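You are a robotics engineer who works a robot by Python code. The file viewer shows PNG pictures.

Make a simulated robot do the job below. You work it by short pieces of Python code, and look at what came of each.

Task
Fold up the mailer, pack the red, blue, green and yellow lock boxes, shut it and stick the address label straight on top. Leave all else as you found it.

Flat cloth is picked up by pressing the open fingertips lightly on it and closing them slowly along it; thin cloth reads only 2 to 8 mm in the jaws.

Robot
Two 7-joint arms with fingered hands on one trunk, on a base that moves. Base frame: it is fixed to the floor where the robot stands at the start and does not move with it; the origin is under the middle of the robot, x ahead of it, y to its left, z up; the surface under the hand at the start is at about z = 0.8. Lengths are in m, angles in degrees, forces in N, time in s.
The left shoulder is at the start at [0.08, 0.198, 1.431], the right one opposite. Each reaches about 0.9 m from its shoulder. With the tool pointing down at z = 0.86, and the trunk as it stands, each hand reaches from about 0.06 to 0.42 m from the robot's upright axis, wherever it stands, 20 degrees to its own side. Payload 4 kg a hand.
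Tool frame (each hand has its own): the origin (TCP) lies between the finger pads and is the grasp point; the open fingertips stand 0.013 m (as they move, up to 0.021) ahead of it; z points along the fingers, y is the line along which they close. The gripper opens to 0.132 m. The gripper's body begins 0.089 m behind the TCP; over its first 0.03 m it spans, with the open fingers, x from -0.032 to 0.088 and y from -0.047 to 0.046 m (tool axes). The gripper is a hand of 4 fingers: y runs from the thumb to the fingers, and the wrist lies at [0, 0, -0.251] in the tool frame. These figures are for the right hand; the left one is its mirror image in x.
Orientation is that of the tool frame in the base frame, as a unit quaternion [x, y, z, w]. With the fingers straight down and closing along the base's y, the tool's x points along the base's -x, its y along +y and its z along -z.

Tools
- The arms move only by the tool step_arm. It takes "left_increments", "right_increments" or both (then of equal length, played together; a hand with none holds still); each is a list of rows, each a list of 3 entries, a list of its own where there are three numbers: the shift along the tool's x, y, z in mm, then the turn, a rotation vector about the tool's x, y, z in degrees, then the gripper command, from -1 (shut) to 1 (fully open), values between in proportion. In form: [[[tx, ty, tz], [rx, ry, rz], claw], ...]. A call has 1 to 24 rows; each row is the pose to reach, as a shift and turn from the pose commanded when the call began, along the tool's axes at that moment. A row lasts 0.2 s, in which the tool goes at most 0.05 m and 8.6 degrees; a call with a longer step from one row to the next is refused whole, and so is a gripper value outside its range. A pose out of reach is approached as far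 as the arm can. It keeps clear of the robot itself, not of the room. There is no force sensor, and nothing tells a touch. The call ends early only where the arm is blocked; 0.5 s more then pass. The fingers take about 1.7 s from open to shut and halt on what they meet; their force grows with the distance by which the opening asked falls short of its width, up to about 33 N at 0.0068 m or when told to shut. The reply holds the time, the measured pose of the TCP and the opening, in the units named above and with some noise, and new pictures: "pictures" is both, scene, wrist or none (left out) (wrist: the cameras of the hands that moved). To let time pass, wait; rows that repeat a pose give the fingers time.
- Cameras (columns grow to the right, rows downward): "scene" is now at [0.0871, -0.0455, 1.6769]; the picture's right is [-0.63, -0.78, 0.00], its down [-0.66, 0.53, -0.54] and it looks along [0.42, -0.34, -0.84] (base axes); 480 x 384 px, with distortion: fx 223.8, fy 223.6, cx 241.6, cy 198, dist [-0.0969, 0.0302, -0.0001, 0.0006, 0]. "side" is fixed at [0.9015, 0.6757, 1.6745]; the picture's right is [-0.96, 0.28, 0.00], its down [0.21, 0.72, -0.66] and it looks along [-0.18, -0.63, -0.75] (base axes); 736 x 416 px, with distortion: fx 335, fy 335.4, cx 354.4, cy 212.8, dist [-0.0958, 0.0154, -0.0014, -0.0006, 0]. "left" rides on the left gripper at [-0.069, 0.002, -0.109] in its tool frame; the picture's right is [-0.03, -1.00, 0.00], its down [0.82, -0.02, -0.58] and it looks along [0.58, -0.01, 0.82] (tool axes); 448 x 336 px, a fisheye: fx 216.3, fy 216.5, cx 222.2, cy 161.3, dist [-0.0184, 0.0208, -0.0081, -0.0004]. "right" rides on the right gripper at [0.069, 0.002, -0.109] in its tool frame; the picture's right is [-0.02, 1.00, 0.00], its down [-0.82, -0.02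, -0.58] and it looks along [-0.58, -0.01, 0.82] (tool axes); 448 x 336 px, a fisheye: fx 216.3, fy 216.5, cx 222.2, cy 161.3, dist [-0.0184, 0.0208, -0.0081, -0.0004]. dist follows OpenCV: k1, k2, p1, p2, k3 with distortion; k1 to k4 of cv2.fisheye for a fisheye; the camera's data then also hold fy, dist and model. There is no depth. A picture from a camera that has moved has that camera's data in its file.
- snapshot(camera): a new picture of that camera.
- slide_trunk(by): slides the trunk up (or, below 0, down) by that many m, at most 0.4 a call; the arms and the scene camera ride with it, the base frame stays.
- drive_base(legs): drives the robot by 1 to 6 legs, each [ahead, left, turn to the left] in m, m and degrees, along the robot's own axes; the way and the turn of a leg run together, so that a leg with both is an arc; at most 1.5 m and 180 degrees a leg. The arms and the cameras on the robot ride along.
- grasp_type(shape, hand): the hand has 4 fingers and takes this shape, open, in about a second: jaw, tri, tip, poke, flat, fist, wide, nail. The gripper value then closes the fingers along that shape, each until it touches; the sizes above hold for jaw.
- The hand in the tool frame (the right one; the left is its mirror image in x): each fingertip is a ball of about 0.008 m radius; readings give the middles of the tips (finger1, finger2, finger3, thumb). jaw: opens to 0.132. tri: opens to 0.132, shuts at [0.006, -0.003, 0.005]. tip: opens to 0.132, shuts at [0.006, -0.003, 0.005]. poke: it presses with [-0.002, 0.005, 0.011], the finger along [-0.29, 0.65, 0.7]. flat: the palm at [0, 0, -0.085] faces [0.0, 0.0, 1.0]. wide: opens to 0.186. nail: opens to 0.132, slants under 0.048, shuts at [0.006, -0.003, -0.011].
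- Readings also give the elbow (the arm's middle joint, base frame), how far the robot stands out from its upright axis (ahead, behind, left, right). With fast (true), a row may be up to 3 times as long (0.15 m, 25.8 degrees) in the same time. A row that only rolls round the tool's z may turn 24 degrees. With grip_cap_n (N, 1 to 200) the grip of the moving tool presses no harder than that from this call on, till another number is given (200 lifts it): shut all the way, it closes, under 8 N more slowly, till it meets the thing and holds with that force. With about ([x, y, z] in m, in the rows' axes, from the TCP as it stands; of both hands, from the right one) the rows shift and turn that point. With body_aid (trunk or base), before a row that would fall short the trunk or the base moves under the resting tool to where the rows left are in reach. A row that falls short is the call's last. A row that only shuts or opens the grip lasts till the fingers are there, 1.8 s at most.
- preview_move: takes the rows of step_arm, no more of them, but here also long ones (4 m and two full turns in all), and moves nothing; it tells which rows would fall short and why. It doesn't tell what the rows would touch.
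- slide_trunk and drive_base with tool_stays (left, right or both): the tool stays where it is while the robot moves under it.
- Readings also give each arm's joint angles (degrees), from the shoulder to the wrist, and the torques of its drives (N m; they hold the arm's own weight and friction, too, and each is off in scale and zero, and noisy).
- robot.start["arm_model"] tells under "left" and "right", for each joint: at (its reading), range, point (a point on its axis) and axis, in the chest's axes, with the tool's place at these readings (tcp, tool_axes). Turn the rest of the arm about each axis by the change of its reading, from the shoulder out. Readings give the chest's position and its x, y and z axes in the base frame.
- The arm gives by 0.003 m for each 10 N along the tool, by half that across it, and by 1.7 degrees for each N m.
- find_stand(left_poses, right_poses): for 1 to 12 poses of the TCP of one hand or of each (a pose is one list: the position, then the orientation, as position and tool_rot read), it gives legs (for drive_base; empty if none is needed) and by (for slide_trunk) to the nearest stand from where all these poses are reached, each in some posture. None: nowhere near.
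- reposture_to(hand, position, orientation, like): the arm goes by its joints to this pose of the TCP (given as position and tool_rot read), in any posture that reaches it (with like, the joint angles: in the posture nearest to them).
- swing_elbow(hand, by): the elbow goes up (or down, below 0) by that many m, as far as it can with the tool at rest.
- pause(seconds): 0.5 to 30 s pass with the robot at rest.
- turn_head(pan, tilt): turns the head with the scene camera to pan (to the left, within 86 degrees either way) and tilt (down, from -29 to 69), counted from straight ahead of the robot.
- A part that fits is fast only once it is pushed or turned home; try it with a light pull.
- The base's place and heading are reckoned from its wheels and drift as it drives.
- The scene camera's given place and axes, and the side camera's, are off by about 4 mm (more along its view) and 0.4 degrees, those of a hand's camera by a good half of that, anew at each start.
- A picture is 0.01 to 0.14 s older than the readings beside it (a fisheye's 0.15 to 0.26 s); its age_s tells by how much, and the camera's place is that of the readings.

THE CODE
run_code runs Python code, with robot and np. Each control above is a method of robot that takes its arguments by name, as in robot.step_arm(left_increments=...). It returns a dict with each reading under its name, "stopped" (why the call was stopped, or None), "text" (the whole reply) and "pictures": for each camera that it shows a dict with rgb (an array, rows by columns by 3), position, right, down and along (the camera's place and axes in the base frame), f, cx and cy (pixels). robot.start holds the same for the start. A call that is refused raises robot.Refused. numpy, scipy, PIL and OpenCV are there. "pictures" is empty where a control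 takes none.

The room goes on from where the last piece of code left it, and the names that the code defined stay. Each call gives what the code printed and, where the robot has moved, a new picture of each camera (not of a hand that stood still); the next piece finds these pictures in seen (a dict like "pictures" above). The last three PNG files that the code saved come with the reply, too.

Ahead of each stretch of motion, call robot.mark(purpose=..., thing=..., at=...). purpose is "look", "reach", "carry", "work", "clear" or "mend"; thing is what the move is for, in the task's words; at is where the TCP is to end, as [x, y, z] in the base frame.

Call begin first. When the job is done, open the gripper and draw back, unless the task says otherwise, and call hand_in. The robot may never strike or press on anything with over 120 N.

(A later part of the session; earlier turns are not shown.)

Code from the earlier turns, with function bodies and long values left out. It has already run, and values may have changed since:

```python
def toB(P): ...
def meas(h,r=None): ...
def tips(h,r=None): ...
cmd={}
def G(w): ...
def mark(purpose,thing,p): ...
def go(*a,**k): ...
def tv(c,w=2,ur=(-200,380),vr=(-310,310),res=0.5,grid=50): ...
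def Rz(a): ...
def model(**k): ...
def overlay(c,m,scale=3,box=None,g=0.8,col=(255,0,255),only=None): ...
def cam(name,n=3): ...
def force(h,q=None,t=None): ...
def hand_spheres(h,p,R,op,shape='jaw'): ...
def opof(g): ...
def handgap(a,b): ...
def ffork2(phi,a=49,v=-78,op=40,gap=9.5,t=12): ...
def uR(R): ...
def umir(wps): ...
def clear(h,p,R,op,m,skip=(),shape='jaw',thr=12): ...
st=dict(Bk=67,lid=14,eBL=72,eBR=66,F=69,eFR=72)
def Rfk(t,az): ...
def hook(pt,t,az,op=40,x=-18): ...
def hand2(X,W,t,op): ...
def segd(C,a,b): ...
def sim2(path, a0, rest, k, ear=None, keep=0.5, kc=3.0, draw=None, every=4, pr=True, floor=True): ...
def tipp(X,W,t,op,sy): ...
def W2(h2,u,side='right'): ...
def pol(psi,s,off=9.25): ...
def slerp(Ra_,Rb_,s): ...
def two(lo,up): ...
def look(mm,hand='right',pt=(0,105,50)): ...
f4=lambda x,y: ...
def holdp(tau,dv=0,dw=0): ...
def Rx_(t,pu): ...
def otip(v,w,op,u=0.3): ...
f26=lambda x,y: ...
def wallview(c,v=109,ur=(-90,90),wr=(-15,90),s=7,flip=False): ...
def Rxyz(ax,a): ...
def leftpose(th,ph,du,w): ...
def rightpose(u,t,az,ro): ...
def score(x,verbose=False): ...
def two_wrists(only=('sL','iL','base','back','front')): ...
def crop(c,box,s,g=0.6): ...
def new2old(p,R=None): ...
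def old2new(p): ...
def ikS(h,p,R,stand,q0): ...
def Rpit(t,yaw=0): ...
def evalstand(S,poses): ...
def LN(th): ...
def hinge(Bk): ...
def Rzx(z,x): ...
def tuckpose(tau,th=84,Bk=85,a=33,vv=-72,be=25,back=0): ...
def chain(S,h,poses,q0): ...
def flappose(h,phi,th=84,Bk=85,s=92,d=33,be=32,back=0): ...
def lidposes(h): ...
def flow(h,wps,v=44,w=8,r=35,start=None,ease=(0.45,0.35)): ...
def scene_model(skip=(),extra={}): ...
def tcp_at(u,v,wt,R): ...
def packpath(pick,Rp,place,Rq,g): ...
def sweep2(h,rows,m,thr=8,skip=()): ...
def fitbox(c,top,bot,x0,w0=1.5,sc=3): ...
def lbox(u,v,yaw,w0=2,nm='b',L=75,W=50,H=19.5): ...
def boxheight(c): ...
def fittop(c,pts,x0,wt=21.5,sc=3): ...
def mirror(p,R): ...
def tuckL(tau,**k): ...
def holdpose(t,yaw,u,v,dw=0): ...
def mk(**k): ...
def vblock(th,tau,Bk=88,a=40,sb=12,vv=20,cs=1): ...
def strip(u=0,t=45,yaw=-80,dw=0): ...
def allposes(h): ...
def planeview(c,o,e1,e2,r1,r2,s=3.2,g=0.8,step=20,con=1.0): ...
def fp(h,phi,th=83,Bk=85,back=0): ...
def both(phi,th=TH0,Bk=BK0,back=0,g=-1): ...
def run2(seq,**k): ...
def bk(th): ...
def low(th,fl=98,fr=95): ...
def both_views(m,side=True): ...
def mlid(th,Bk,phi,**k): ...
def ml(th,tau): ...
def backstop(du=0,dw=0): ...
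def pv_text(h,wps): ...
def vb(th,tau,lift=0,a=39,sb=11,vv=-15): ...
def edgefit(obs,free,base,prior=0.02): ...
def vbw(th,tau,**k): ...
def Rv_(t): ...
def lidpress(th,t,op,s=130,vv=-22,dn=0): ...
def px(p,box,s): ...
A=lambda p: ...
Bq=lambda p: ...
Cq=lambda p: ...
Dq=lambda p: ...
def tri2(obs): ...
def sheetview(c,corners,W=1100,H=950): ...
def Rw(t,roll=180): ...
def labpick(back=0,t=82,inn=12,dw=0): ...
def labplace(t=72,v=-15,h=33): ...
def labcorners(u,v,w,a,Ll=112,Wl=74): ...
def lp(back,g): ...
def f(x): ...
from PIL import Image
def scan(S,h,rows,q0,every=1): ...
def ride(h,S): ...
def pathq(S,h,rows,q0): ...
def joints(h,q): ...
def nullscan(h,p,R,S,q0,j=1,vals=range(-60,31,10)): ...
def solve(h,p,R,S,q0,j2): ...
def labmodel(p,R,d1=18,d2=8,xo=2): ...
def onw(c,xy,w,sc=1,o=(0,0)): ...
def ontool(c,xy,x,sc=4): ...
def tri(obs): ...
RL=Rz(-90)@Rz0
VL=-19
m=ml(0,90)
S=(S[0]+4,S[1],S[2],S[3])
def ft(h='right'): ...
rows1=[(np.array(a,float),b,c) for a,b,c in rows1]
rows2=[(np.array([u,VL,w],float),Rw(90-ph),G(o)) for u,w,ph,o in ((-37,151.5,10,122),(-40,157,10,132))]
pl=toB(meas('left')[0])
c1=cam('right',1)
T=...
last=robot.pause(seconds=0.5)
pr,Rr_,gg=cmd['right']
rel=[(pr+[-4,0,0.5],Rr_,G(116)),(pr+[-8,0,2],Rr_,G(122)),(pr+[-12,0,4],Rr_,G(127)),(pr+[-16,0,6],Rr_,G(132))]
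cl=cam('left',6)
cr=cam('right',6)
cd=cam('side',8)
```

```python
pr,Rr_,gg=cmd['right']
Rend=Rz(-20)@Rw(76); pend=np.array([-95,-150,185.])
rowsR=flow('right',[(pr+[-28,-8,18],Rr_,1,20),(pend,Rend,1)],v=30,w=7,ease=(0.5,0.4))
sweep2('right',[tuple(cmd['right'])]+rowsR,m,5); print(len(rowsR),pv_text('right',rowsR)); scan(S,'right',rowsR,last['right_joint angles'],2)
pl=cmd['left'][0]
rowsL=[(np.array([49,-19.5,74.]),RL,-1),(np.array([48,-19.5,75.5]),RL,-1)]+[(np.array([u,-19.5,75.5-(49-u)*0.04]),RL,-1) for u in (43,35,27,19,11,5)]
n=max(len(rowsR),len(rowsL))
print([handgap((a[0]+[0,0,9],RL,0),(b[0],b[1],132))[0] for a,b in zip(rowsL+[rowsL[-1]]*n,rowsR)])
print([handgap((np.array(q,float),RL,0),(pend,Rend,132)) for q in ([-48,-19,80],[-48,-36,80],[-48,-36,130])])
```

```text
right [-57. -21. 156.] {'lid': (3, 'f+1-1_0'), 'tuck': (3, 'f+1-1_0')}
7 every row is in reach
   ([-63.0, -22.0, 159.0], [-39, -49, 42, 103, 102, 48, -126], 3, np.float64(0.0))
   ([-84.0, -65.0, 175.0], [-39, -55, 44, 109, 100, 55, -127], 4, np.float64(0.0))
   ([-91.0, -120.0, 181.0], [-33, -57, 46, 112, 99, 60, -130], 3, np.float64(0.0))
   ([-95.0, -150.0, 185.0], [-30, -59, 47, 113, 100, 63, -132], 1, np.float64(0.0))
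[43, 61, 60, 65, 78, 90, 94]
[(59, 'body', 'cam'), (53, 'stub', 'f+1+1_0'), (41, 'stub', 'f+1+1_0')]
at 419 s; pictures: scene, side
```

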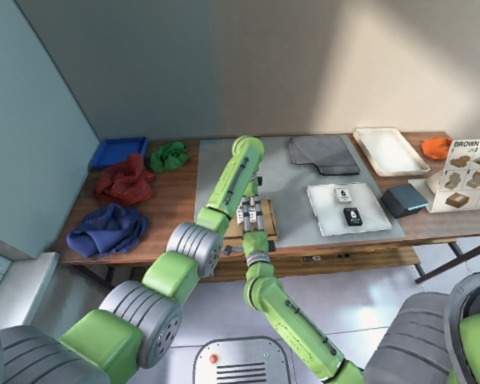

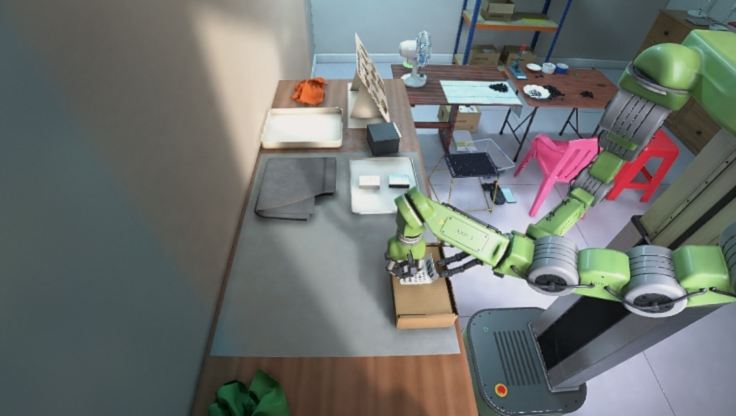

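```python
rowsL=[(np.array([49,-19.5,74.5]),RL,-1),(np.array([48,-19.5,77]),RL,-1)]+[(np.array([u,-19.5,77-(49-u)*0.04]),RL,-1) for u in (45,40,35,30,27)]
mark('work','address label',rowsL[-1][0])
go(left=rowsL,right=rowsR,v=50,w=8.6); ft('left'); print(tips('left').round(1))
cl=cam('left',6); cr=cam('right',6); cd=cam('side',8)
Image.fromarray(overlay(cr,m,3,None,0.8,only=['lid'])).save('b.png')
Image.fromarray(overlay(cl,m,3,None,1.1,only=['lid'])).save('c.png')
Image.fromarray(crop(cd,(378,228,478,335),8,1.0)).save('a.png')
```

```text
left cmd [ 27.  -19.5  76.1] err [ 2.7 -1.3  7.2] [ 0.2 -0.7 -0.1] w 0.0 q [-27.5, 30.7, 30.2, 44.0, 47.4, -131.4, -103.1]
right cmd [ -95. -150.  185.] err [-0.8 -0.4 -0. ] [ 0.2 -0.3 -0. ] w 0.132 q [-29.9, -56.9, 43.9, 113.9, 99.3, 62.8, -131.6]
 t 421.7 w 0.0 y [ 5.2  2.9 -6.  -3.8] z [4.4 4.3 4.8 4.5] F [ 1.5 -0.5 -0.6] [ 3.5  1.1 13.1]
[[ 24.6  -2.   78.9]
 [ 26.8 -38.7  78.9]
 [ 35.7 -37.9  78.5]
 [ 33.6  -2.7  78.9]]
at 422 s; pictures: scene, right, left, side, b.png, c.png, a.png
```

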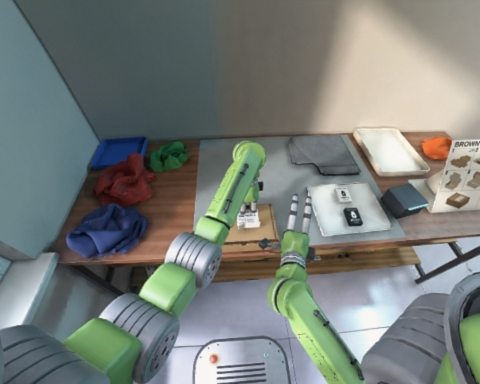

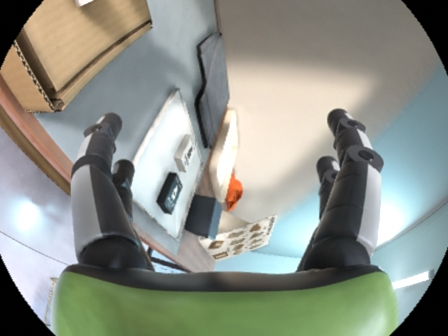

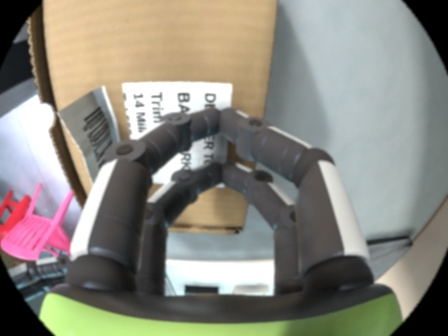

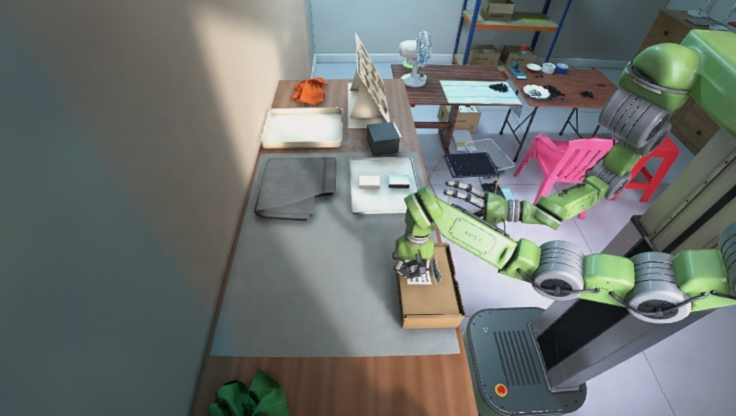

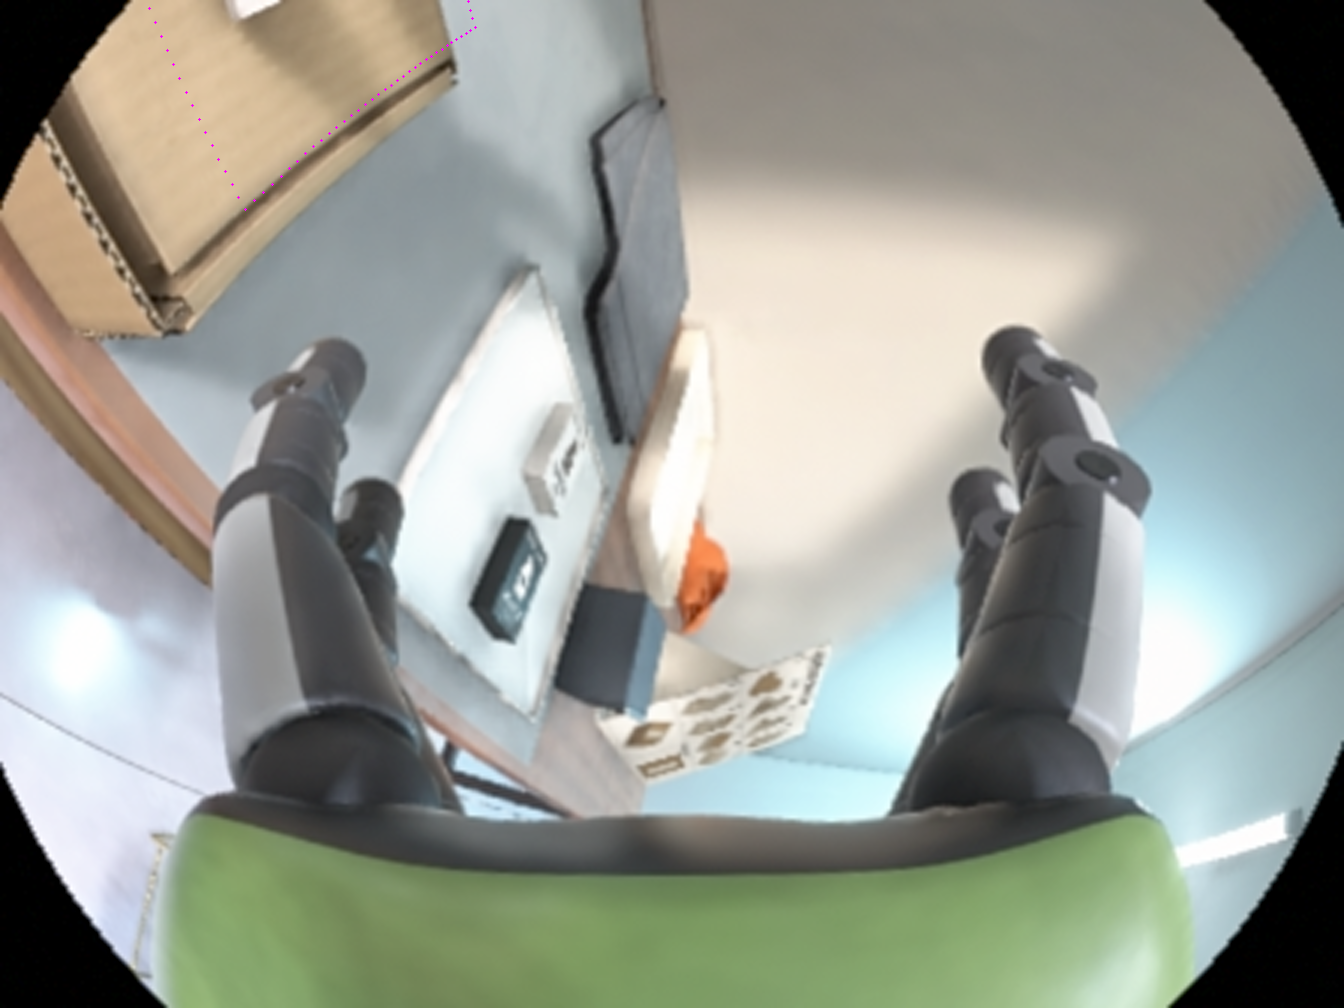

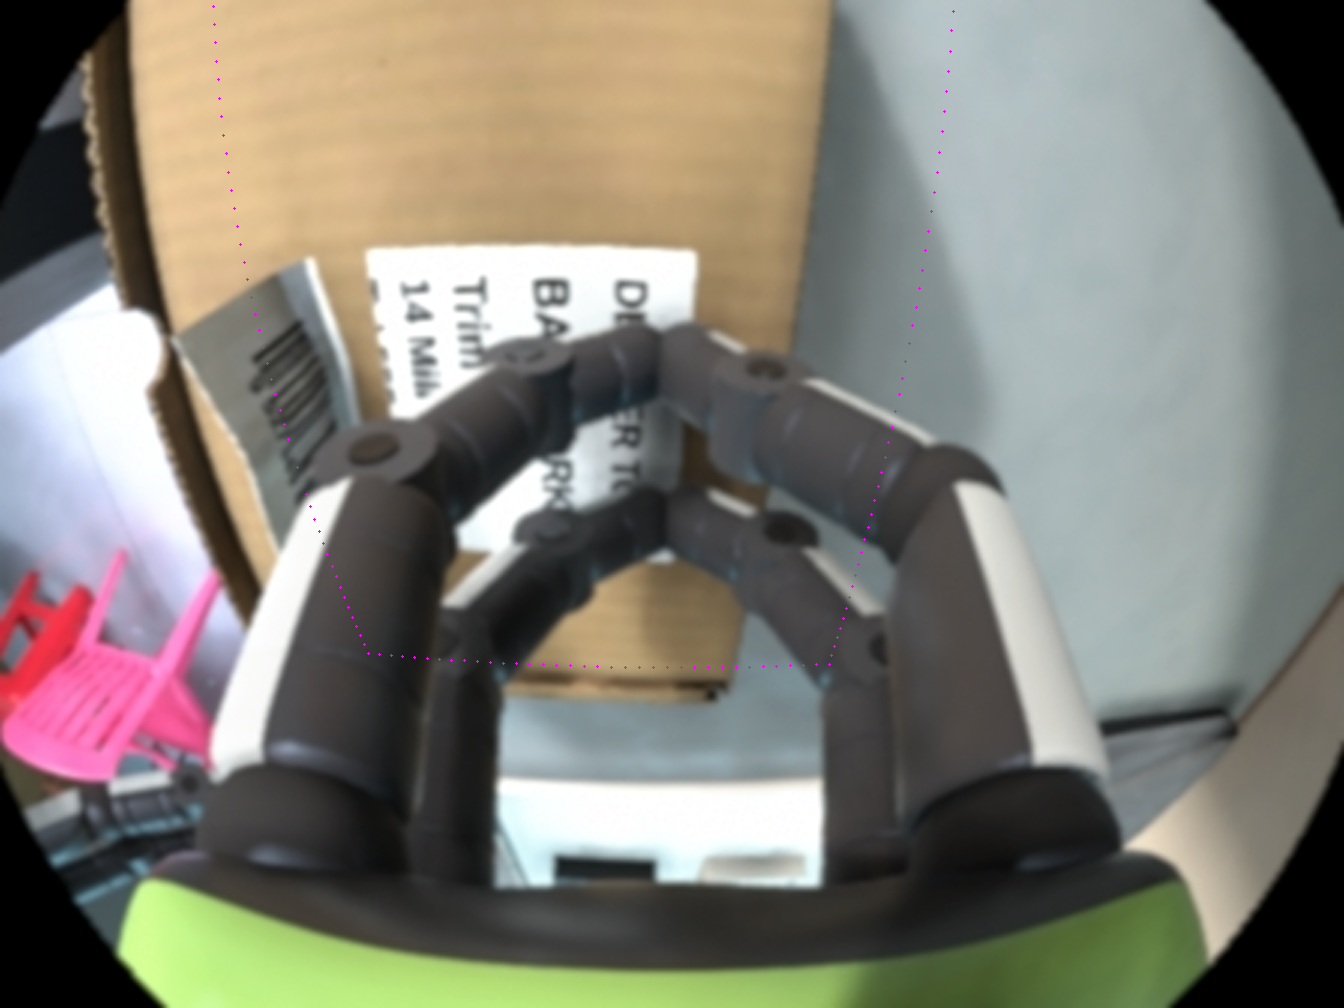

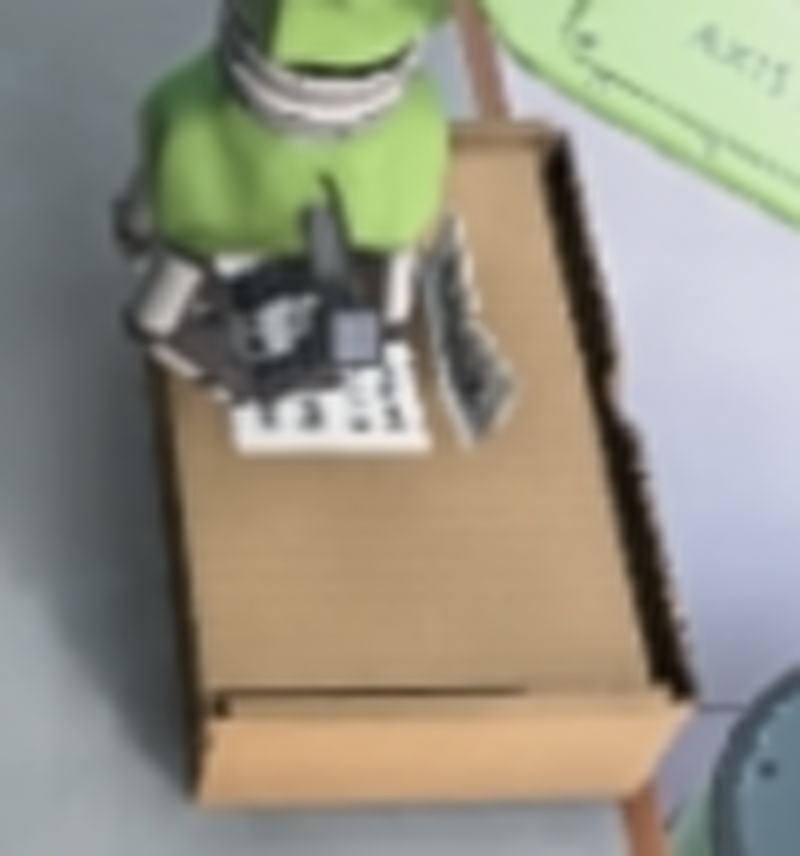

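```python
rowsL=[(np.array([u,-19.5,w]),RL,-1) for u,w in ((31,76.3),(39,76.5),(47,76.5),(53,76.5),(55,77.5),(54,84),(52,91))]
mark('mend','mailer',rowsL[-1][0])
go(left=rowsL,v=50); ft('left'); print(tips('left').round(1))
cl=cam('left',6); cs=cam('scene',8); cd=cam('side',8)
Image.fromarray(np.hstack([tv(cl,70.5,(-100,110),(-130,130),0.35,25),tv(cs,70.5,(-100,110),(-130,130),0.35,25)])).save('b.png')
Image.fromarray(overlay(cl,m,3,None,1.1,only=['lid'])).save('c.png')
Image.fromarray(crop(cd,(378,228,478,335),8,1.0)).save('a.png')
```

```text
left cmd [ 52.  -19.5  91. ] err [-0.7  0.1 -0.7] [ 0.3 -0.1 -0.1] w 0.0 q [-26.3, 37.8, 25.8, 39.1, 45.8, -128.6, -106.0]
 t 423.7 w 0.0 y [ 6.4  4.  -5.7 -3.8] z [4.6 4.1 3.6 4.5] F [-3.4  0.7  0.3] [-1.1  0.1  1.1]
[[ 44.9  -1.7  85.8]
 [ 47.2 -37.3  86.1]
 [ 56.9 -37.4  86.6]
 [ 55.1  -1.3  85.9]]
at 424 s; pictures: scene, left, side, b.png, c.png, a.png
```

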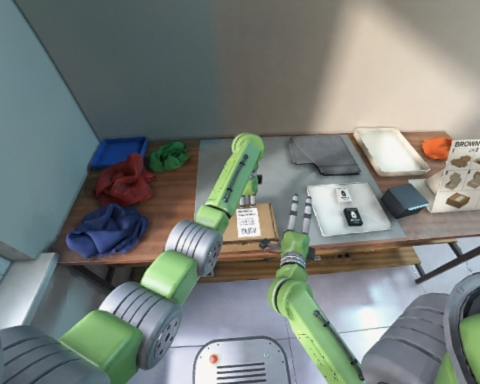

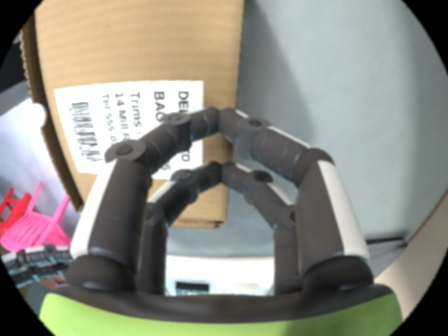

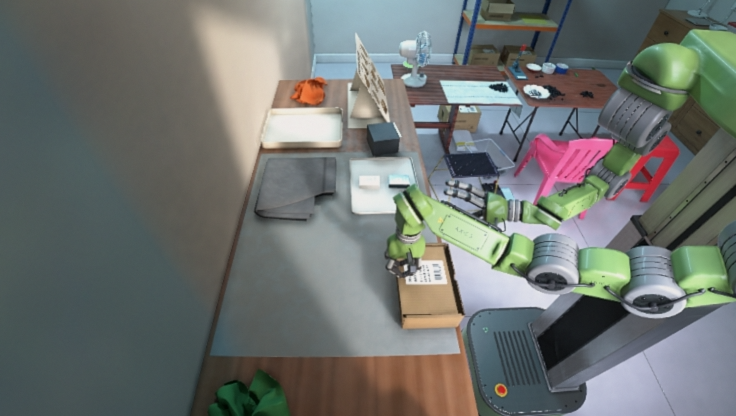

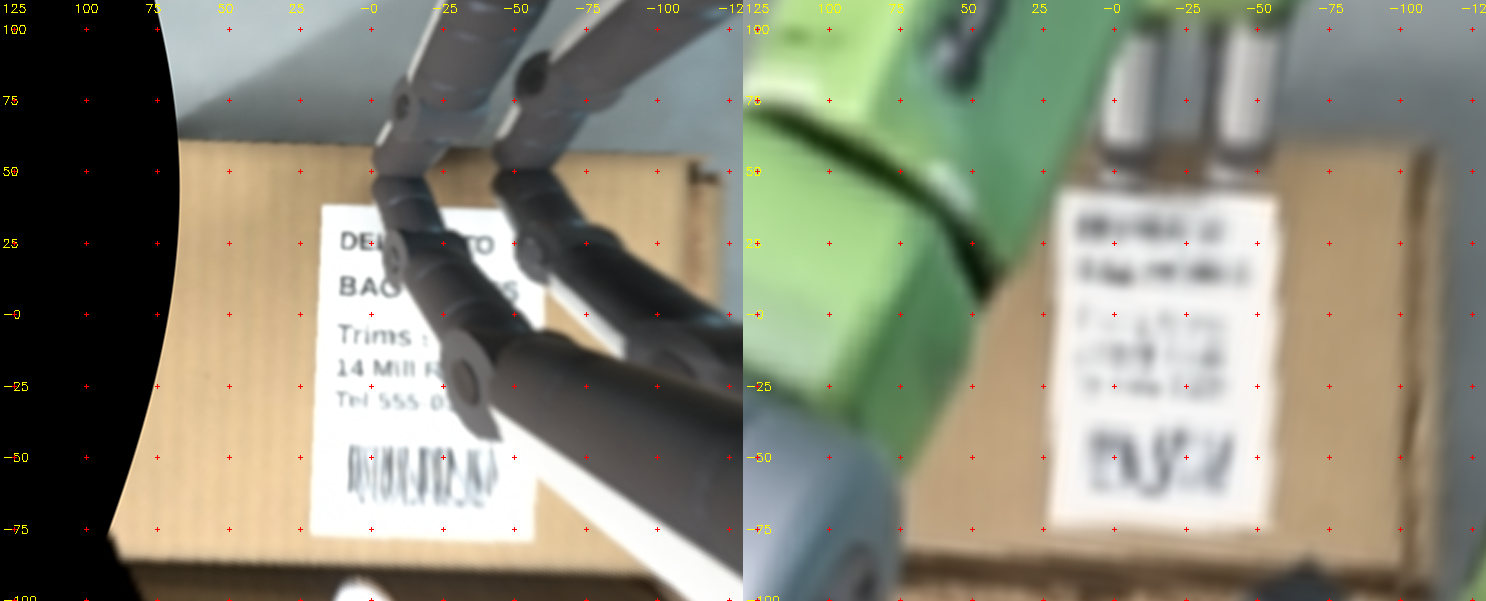

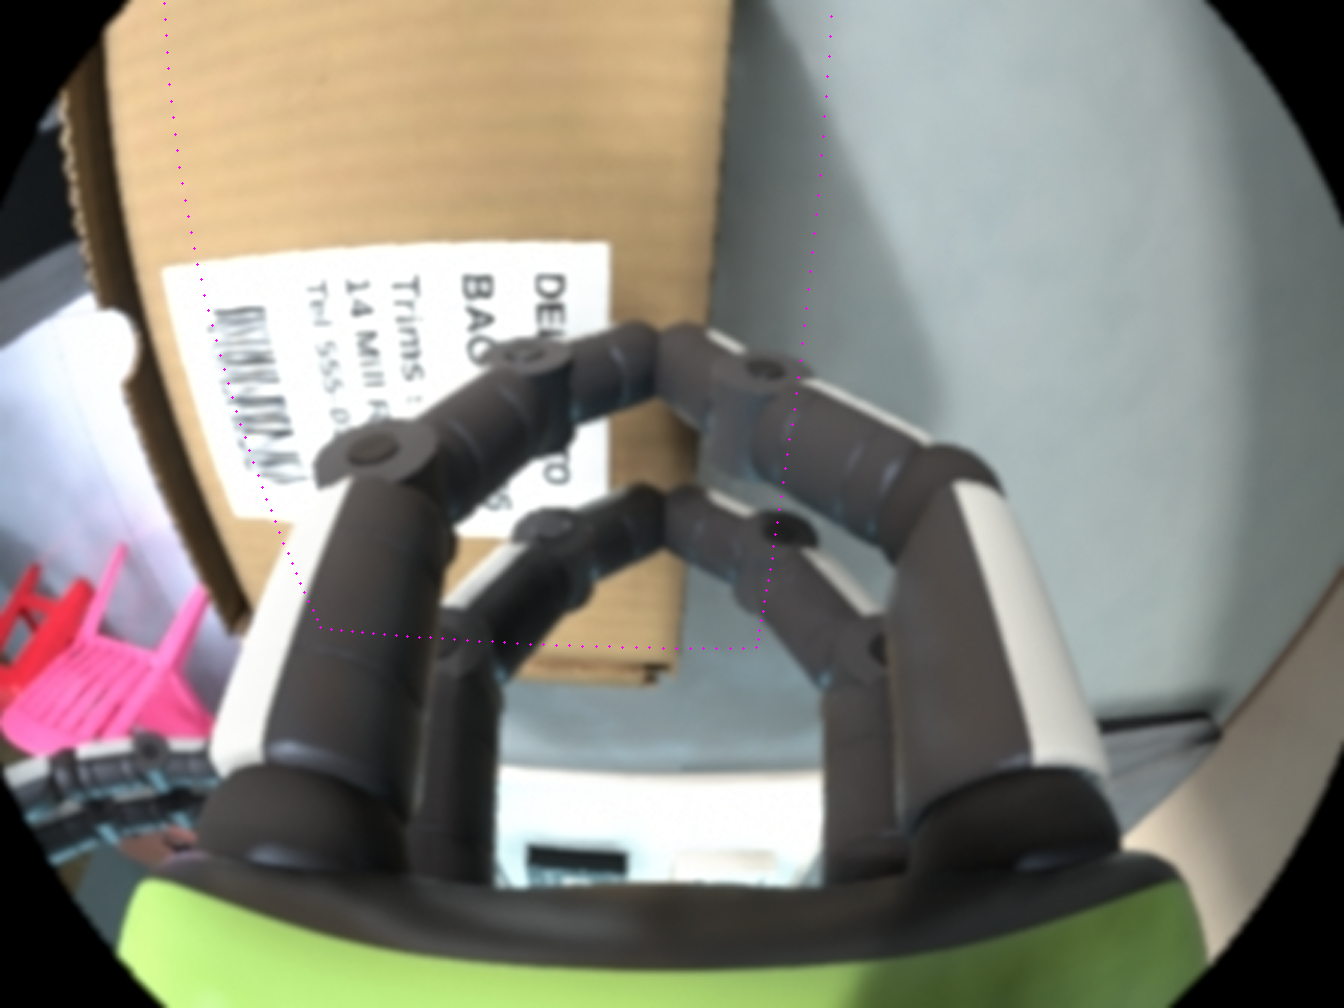

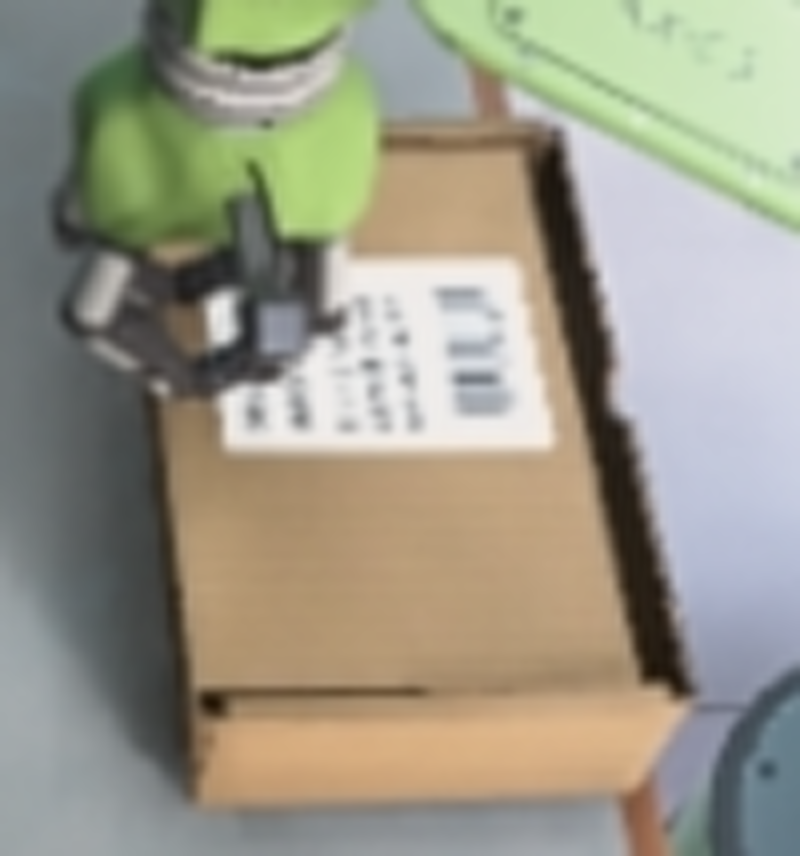

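```python
RL2=Rz(-1.7)@RL
rowsL=flow('left',[([20,-14,97],RL2,-1,25),([-58,-2.5,96],RL2,-1,20),([-67,-2,88],RL2,-1)],v=30,ease=(0.5,0.5))+[(np.array([-67,-2,w]),RL2,-1) for w in (82,77.5,74.5)]
print(len(rowsL),pv_text('left',rowsL),[handgap((np.array(q,float),RL2,0),(cmd['right'][0],cmd['right'][1],132)) for q in ([-67,-2,82],[-67,-35,82],[-67,-35,98])])
mark('work','address label',rowsL[-1][0])
go(left=rowsL,v=50); ft('left'); print(tips('left').round(1))
cl=cam('left',6); cd=cam('side',8); cr=cam('right',4)
Image.fromarray(crop(cr,(0,0,180,130),6,0.8)).save('b.png')
Image.fromarray(overlay(cl,m,3,None,1.1,only=['lid'])).save('c.png')
Image.fromarray(crop(cd,(378,228,478,335),8,1.0)).save('a.png')
```

```text
9 every row is in reach [(45, 'body', 'cam'), (39, 'body', 'cam'), (39, 'stub', 'f+1+1_1')]
left cmd [-67.   -2.   74.5] err [-0.6  0.5  6.3] [ 0.3 -0.4 -0.1] w 0.0 q [-31.3, 3.0, 52.7, 55.6, 57.2, -144.7, -91.2]
 t 425.8 w 0.0 y [ 6.4  4.  -5.7 -4.1] z [4.6 4.1 3.6 4.1] F [-1.4 -0.1  0.4] [-1.9  2.9 10.8]
[[-73.4  16.3  76.2]
 [-72.1 -19.4  76.6]
 [-62.4 -19.7  77.1]
 [-62.9  16.5  76.8]]
at 426 s; pictures: scene, left, side, b.png, c.png, a.png
```

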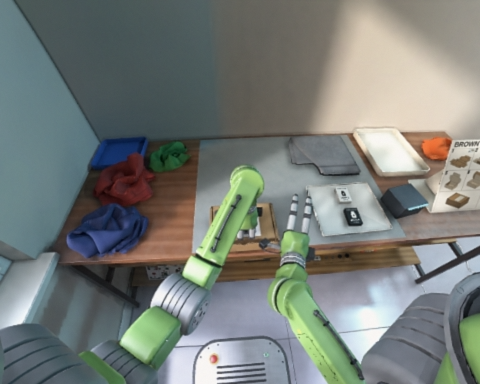

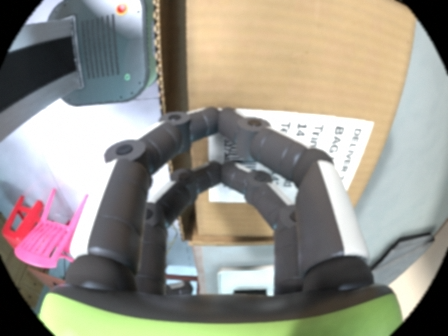

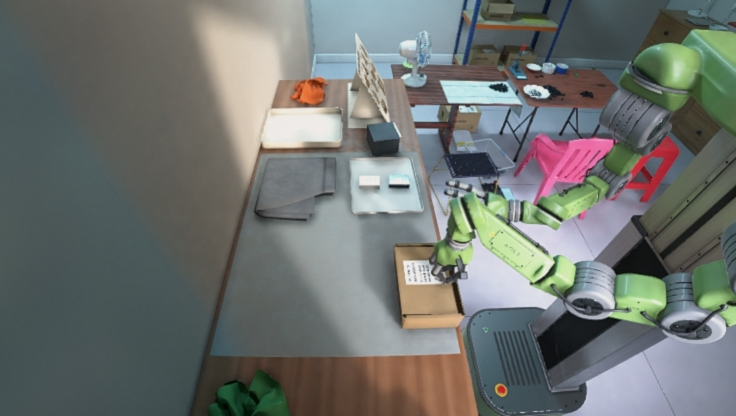

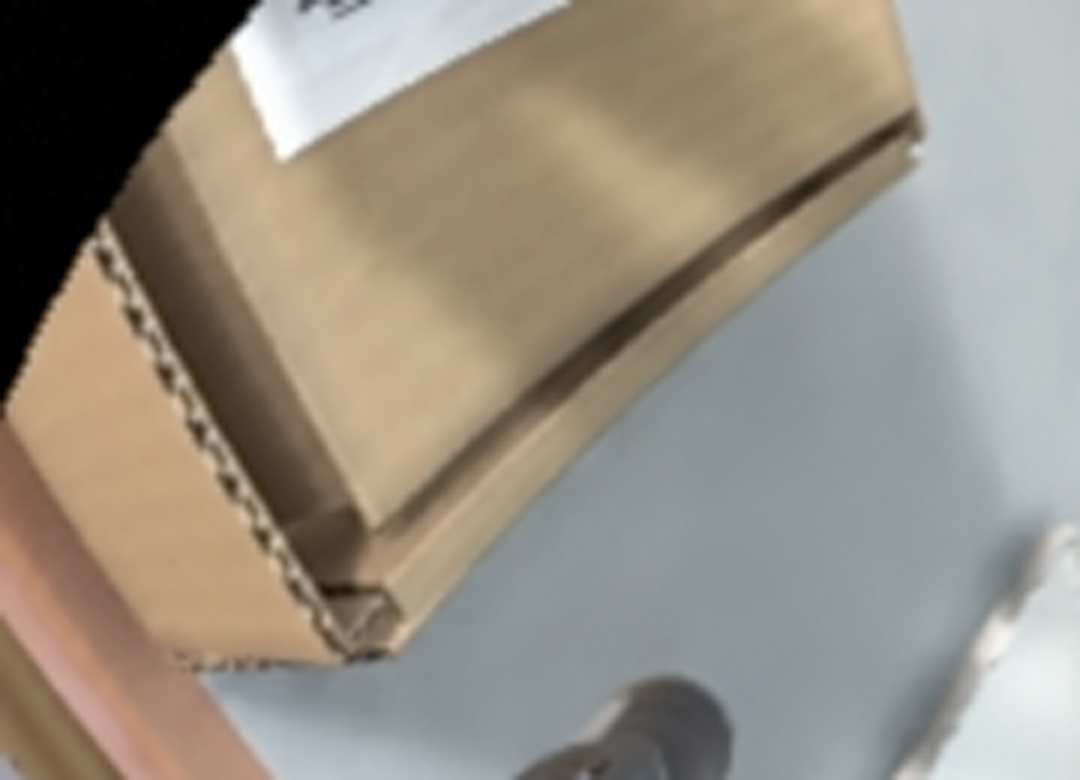

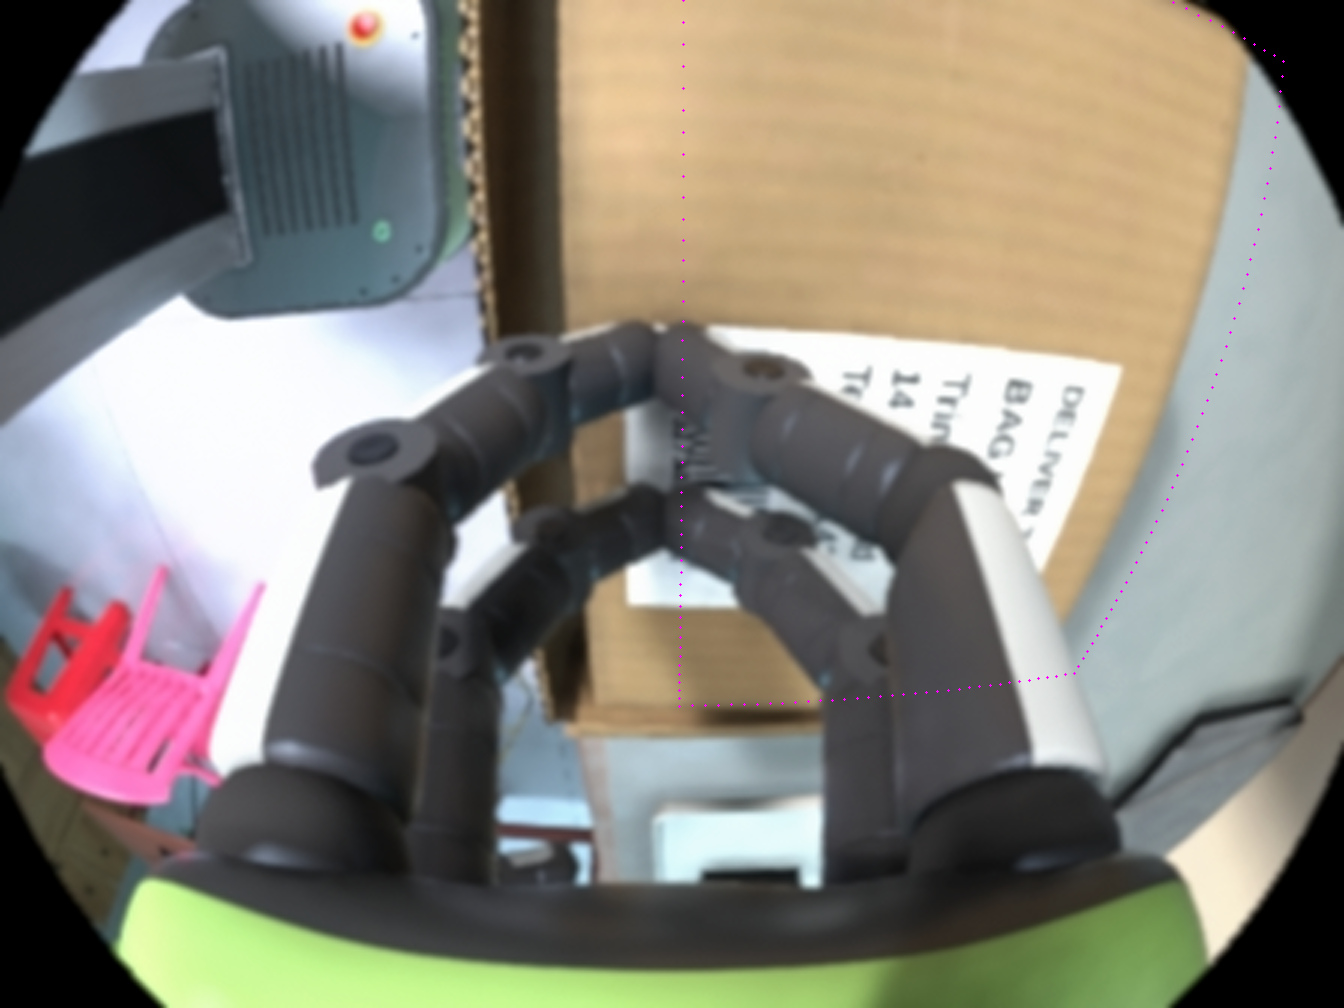

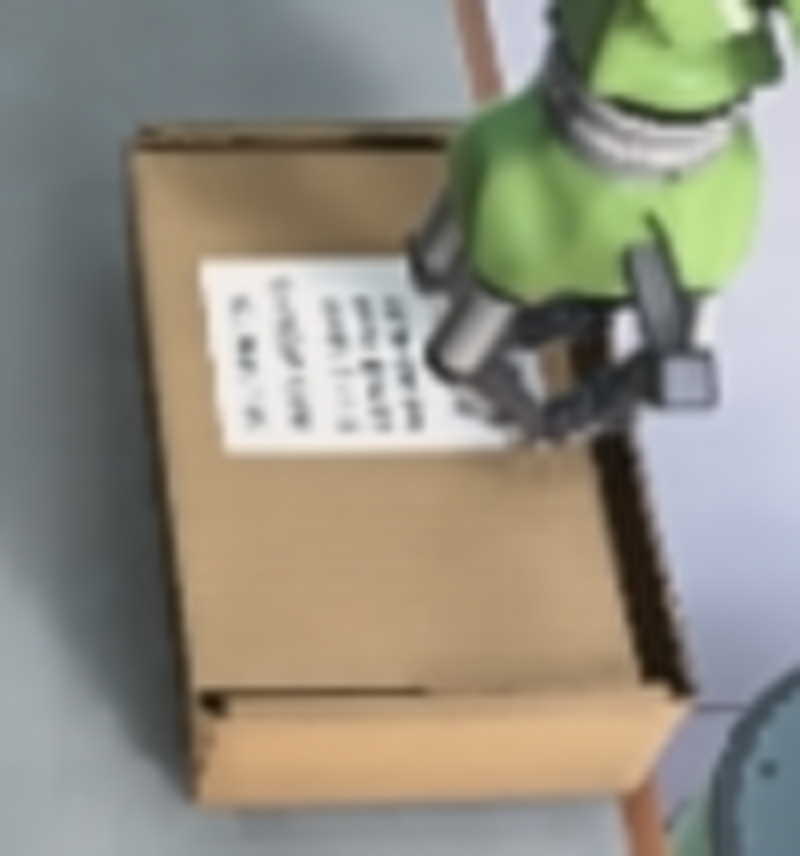

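```python
us=[-63,-54,-42,-29,-16,-3,10,21,28]
rowsL=[(np.array([u,-2.5-(u+67)*0.03,74+(u+67)/95*3.0]),RL2,-1) for u in us]
mark('work','address label',rowsL[-1][0])
go(left=rowsL,v=50); ft('left'); print(tips('left').round(1))
cl=cam('left',6); cs=cam('scene',8); cd=cam('side',8)
Image.fromarray(np.hstack([tv(cl,70.5,(-120,130),(-130,130),0.35,25),tv(cs,70.5,(-120,130),(-130,130),0.35,25)])).save('b.png')
Image.fromarray(overlay(cl,m,3,None,1.1,only=['lid'])).save('c.png')
Image.fromarray(crop(cd,(368,228,478,335),8,1.0)).save('a.png')
```

```text
left cmd [28.  -5.4 77. ] err [-1.4 -1.2  6.9] [ 0.2  0.  -0.1] w 0.0 q [-26.1, 28.4, 33.7, 42.5, 48.3, -132.2, -105.4]
 t 428.0 w 0.0 y [ 6.4  4.  -5.7 -3.5] z [4.6 4.1 3.6 3.3] F [-0.2  0.  -0.7] [-4.6 -0.1 11.6]
[[ 20.7  11.2  79.4]
 [ 22.  -24.4  79.8]
 [ 31.7 -24.7  80.2]
 [ 30.6  11.   80.6]]
at 428 s; pictures: scene, left, side, b.png, c.png, a.png
```

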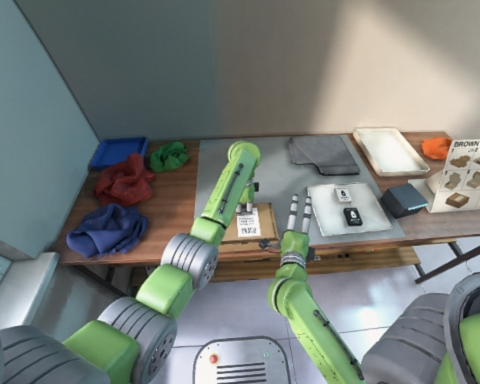

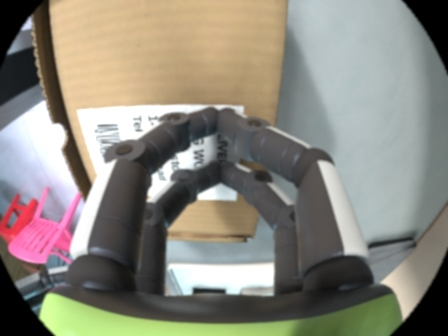

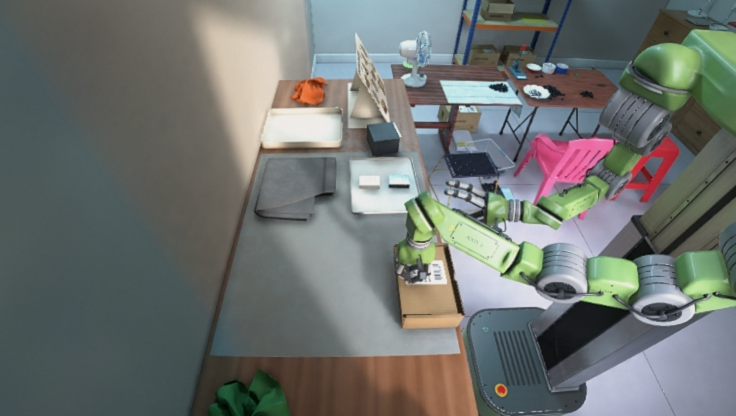

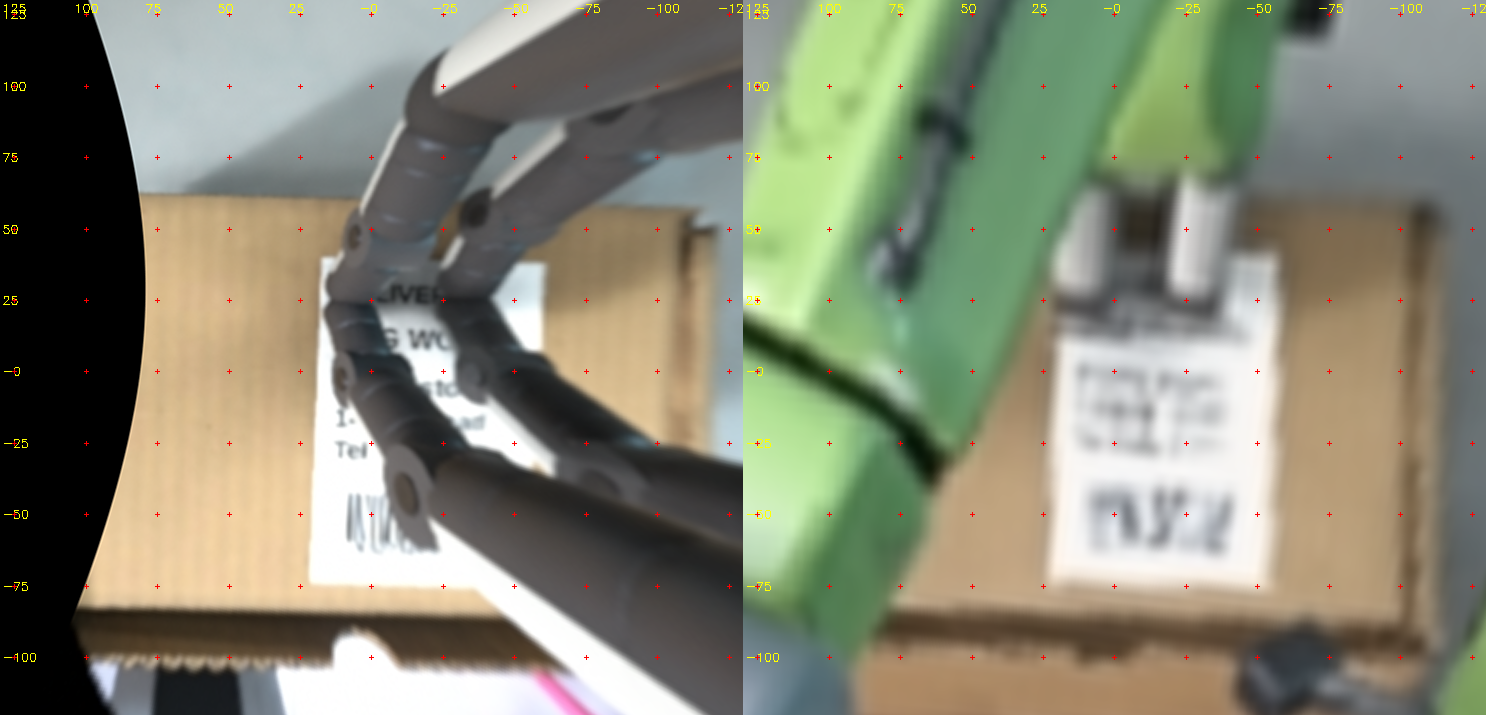

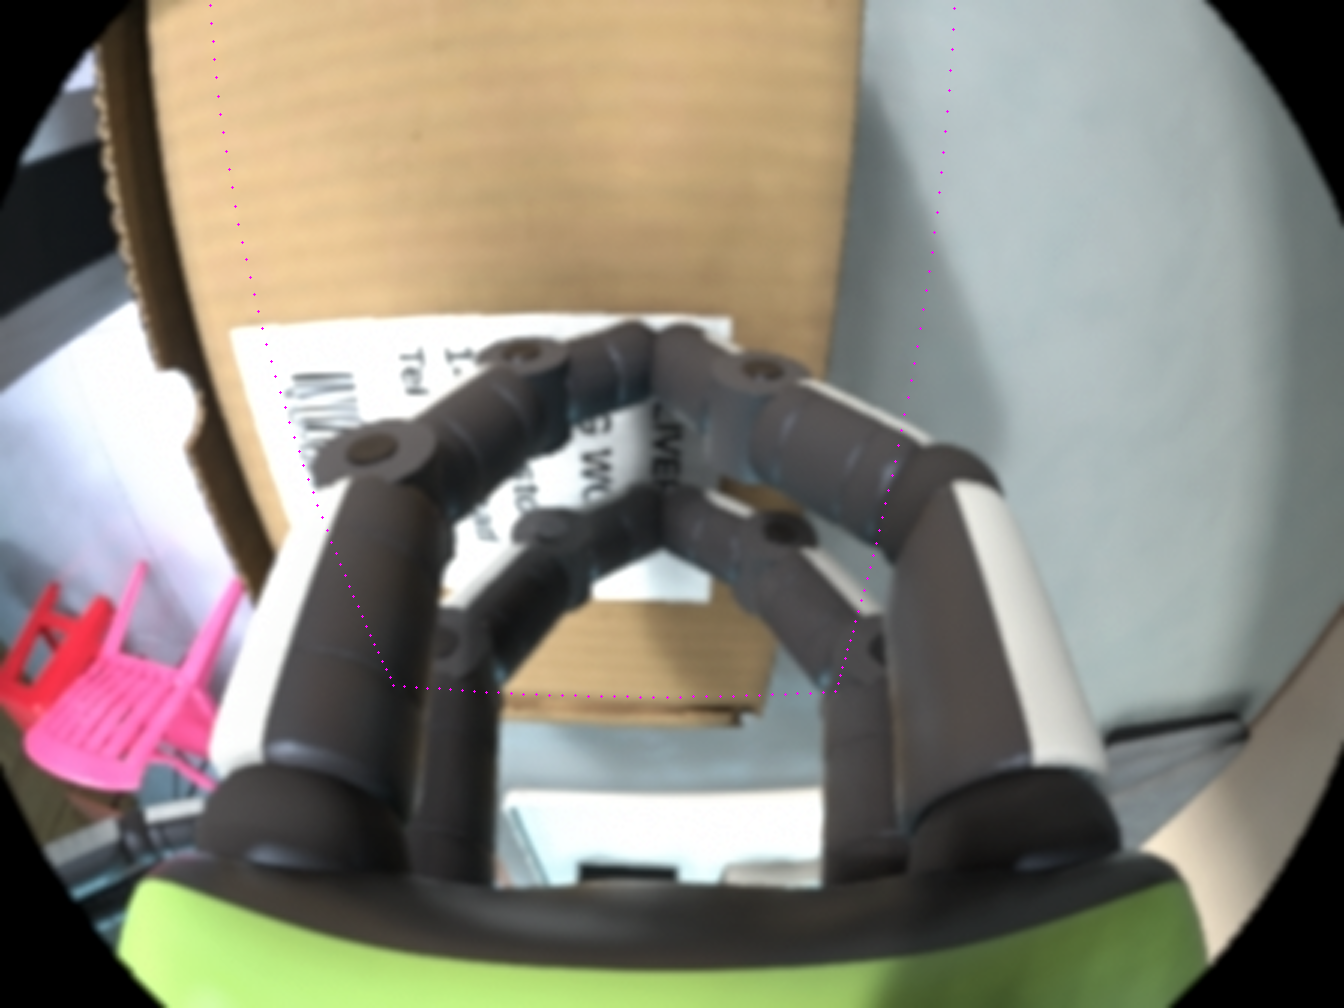

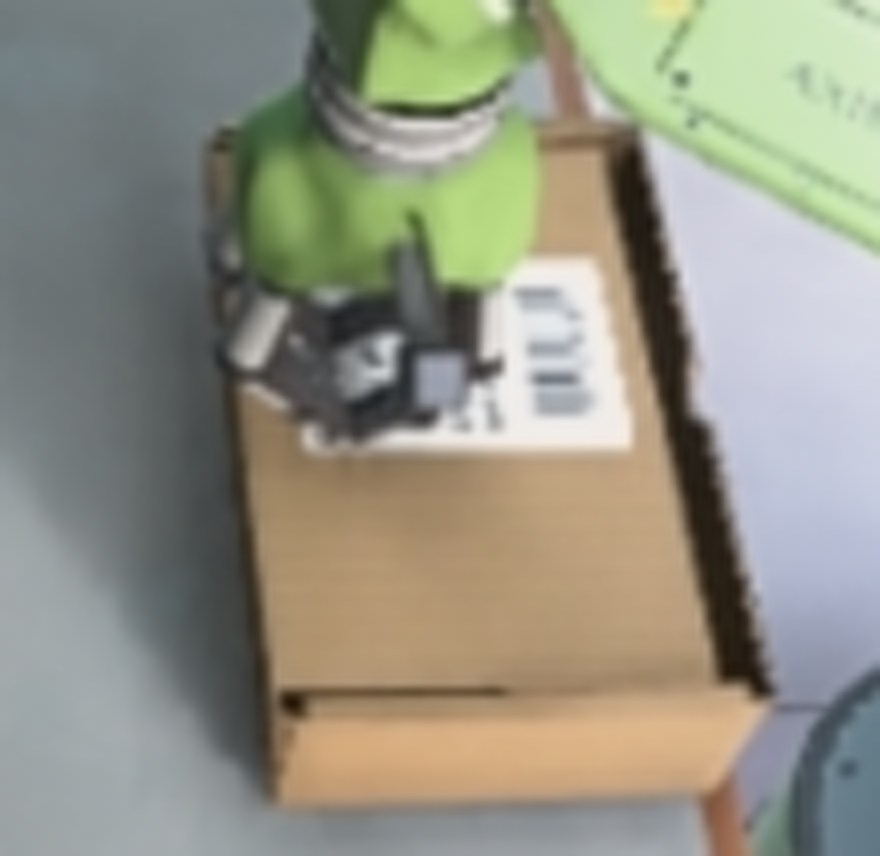

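```python
Rp=Rw(64)
pP=np.array([-122,-22,35.])
rowsR=flow('right',[([-122,-120,125],Rz(-12)@Rw(70),G(70),30),([-132,-30,50],Rp,-1,25),(pP,Rp,-1)],v=30,w=7,ease=(0.5,0.4))
m2=model(**{**st,'lid':97,'tuck':90,'Bk':83,'u':-21,'yaw':-1.7})
print(len(rowsR),pv_text('right',rowsR+[(pP+[40,0,0],Rp,-1)])); scan(S,'right',rowsR+[(pP+[40,0,0],Rp,-1)],last['right_joint angles'])
sweep2('right',[tuple(cmd['right'])]+rowsR,m2,14)
for a in rowsR: print(a[0].round(0),round(opof(a[2])),end='; ')
C,r,nm=hand_spheres('right',pP+[40,0,0],Rp,0); k=(C[:,0]+r>-103); print('\nlowest over table',(C[k,2]-r[k]).min())
print(handgap((np.array([-44,-36,82.]),RL,0),(pP+[40,0,0],Rp,0)))
```

```text
9 every row is in reach
   ([-100.0, -144.0, 174.0], [-30, -58, 44, 114, 101, 62, -132], 2, np.float64(0.0))
   ([-110.0, -133.0, 151.0], [-32, -59, 42, 114, 103, 60, -130], 2, np.float64(0.0))
   ([-119.0, -119.0, 129.0], [-34, -60, 40, 113, 104, 58, -129], 2, np.float64(0.0))
   ([-124.0, -101.0, 110.0], [-37, -59, 39, 111, 105, 58, -128], 3, np.float64(0.0))
   ([-126.0, -81.0, 92.0], [-41, -58, 39, 109, 105, 58, -127], 3, np.float64(0.0))
   ([-129.0, -60.0, 75.0], [-44, -56, 38, 107, 106, 58, -126], 3, np.float64(0.0))
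   ([-130.0, -39.0, 57.0], [-46, -54, 37, 104, 107, 58, -126], 3, np.float64(0.0))
   ([-127.0, -26.0, 43.0], [-47, -51, 37, 101, 107, 57, -125], 3, np.float64(0.0))
   ([-122.0, -22.0, 35.0], [-47, -49, 36, 99, 107, 57, -124], 2, np.float64(0.0))
   ([-82.0, -22.0, 35.0], [-39, -45, 38, 95, 114, 50, -131], 8, np.float64(0.0))
right [-130.  -49.   66.] {'front': (12, 'f+1+1_0')}
right [-130.  -39.   57.] {'front': (13, 'f-1+1_0')}
right [-129.  -33.   50.] {'front': (13, 'f-1+1_0')}
right [-127.  -26.   43.] {'front': (12, 'f-1+1_0')}
right [-125.  -24.   39.] {'front': (9, 'f-1+1_0')}
right [-122.  -22.   35.] {'front': (7, 'f-1+1_0')}
[-100. -144.  174.] 120; [-110. -133.  151.] 97; [-119. -119.  129.] 75; [-124. -101.  110.] 56; [-126.  -81.   92.] 39; [-129.  -60.   75.] 23; [-130.  -39.   57.] 7; [-127.  -26.   43.] 0; [-122.  -22.   35.] 0; 
lowest over table 9.082831606993246
(15, 'f+1+1_1', 'f-1+1_1')
at 428 s; pictures: scene, side
```

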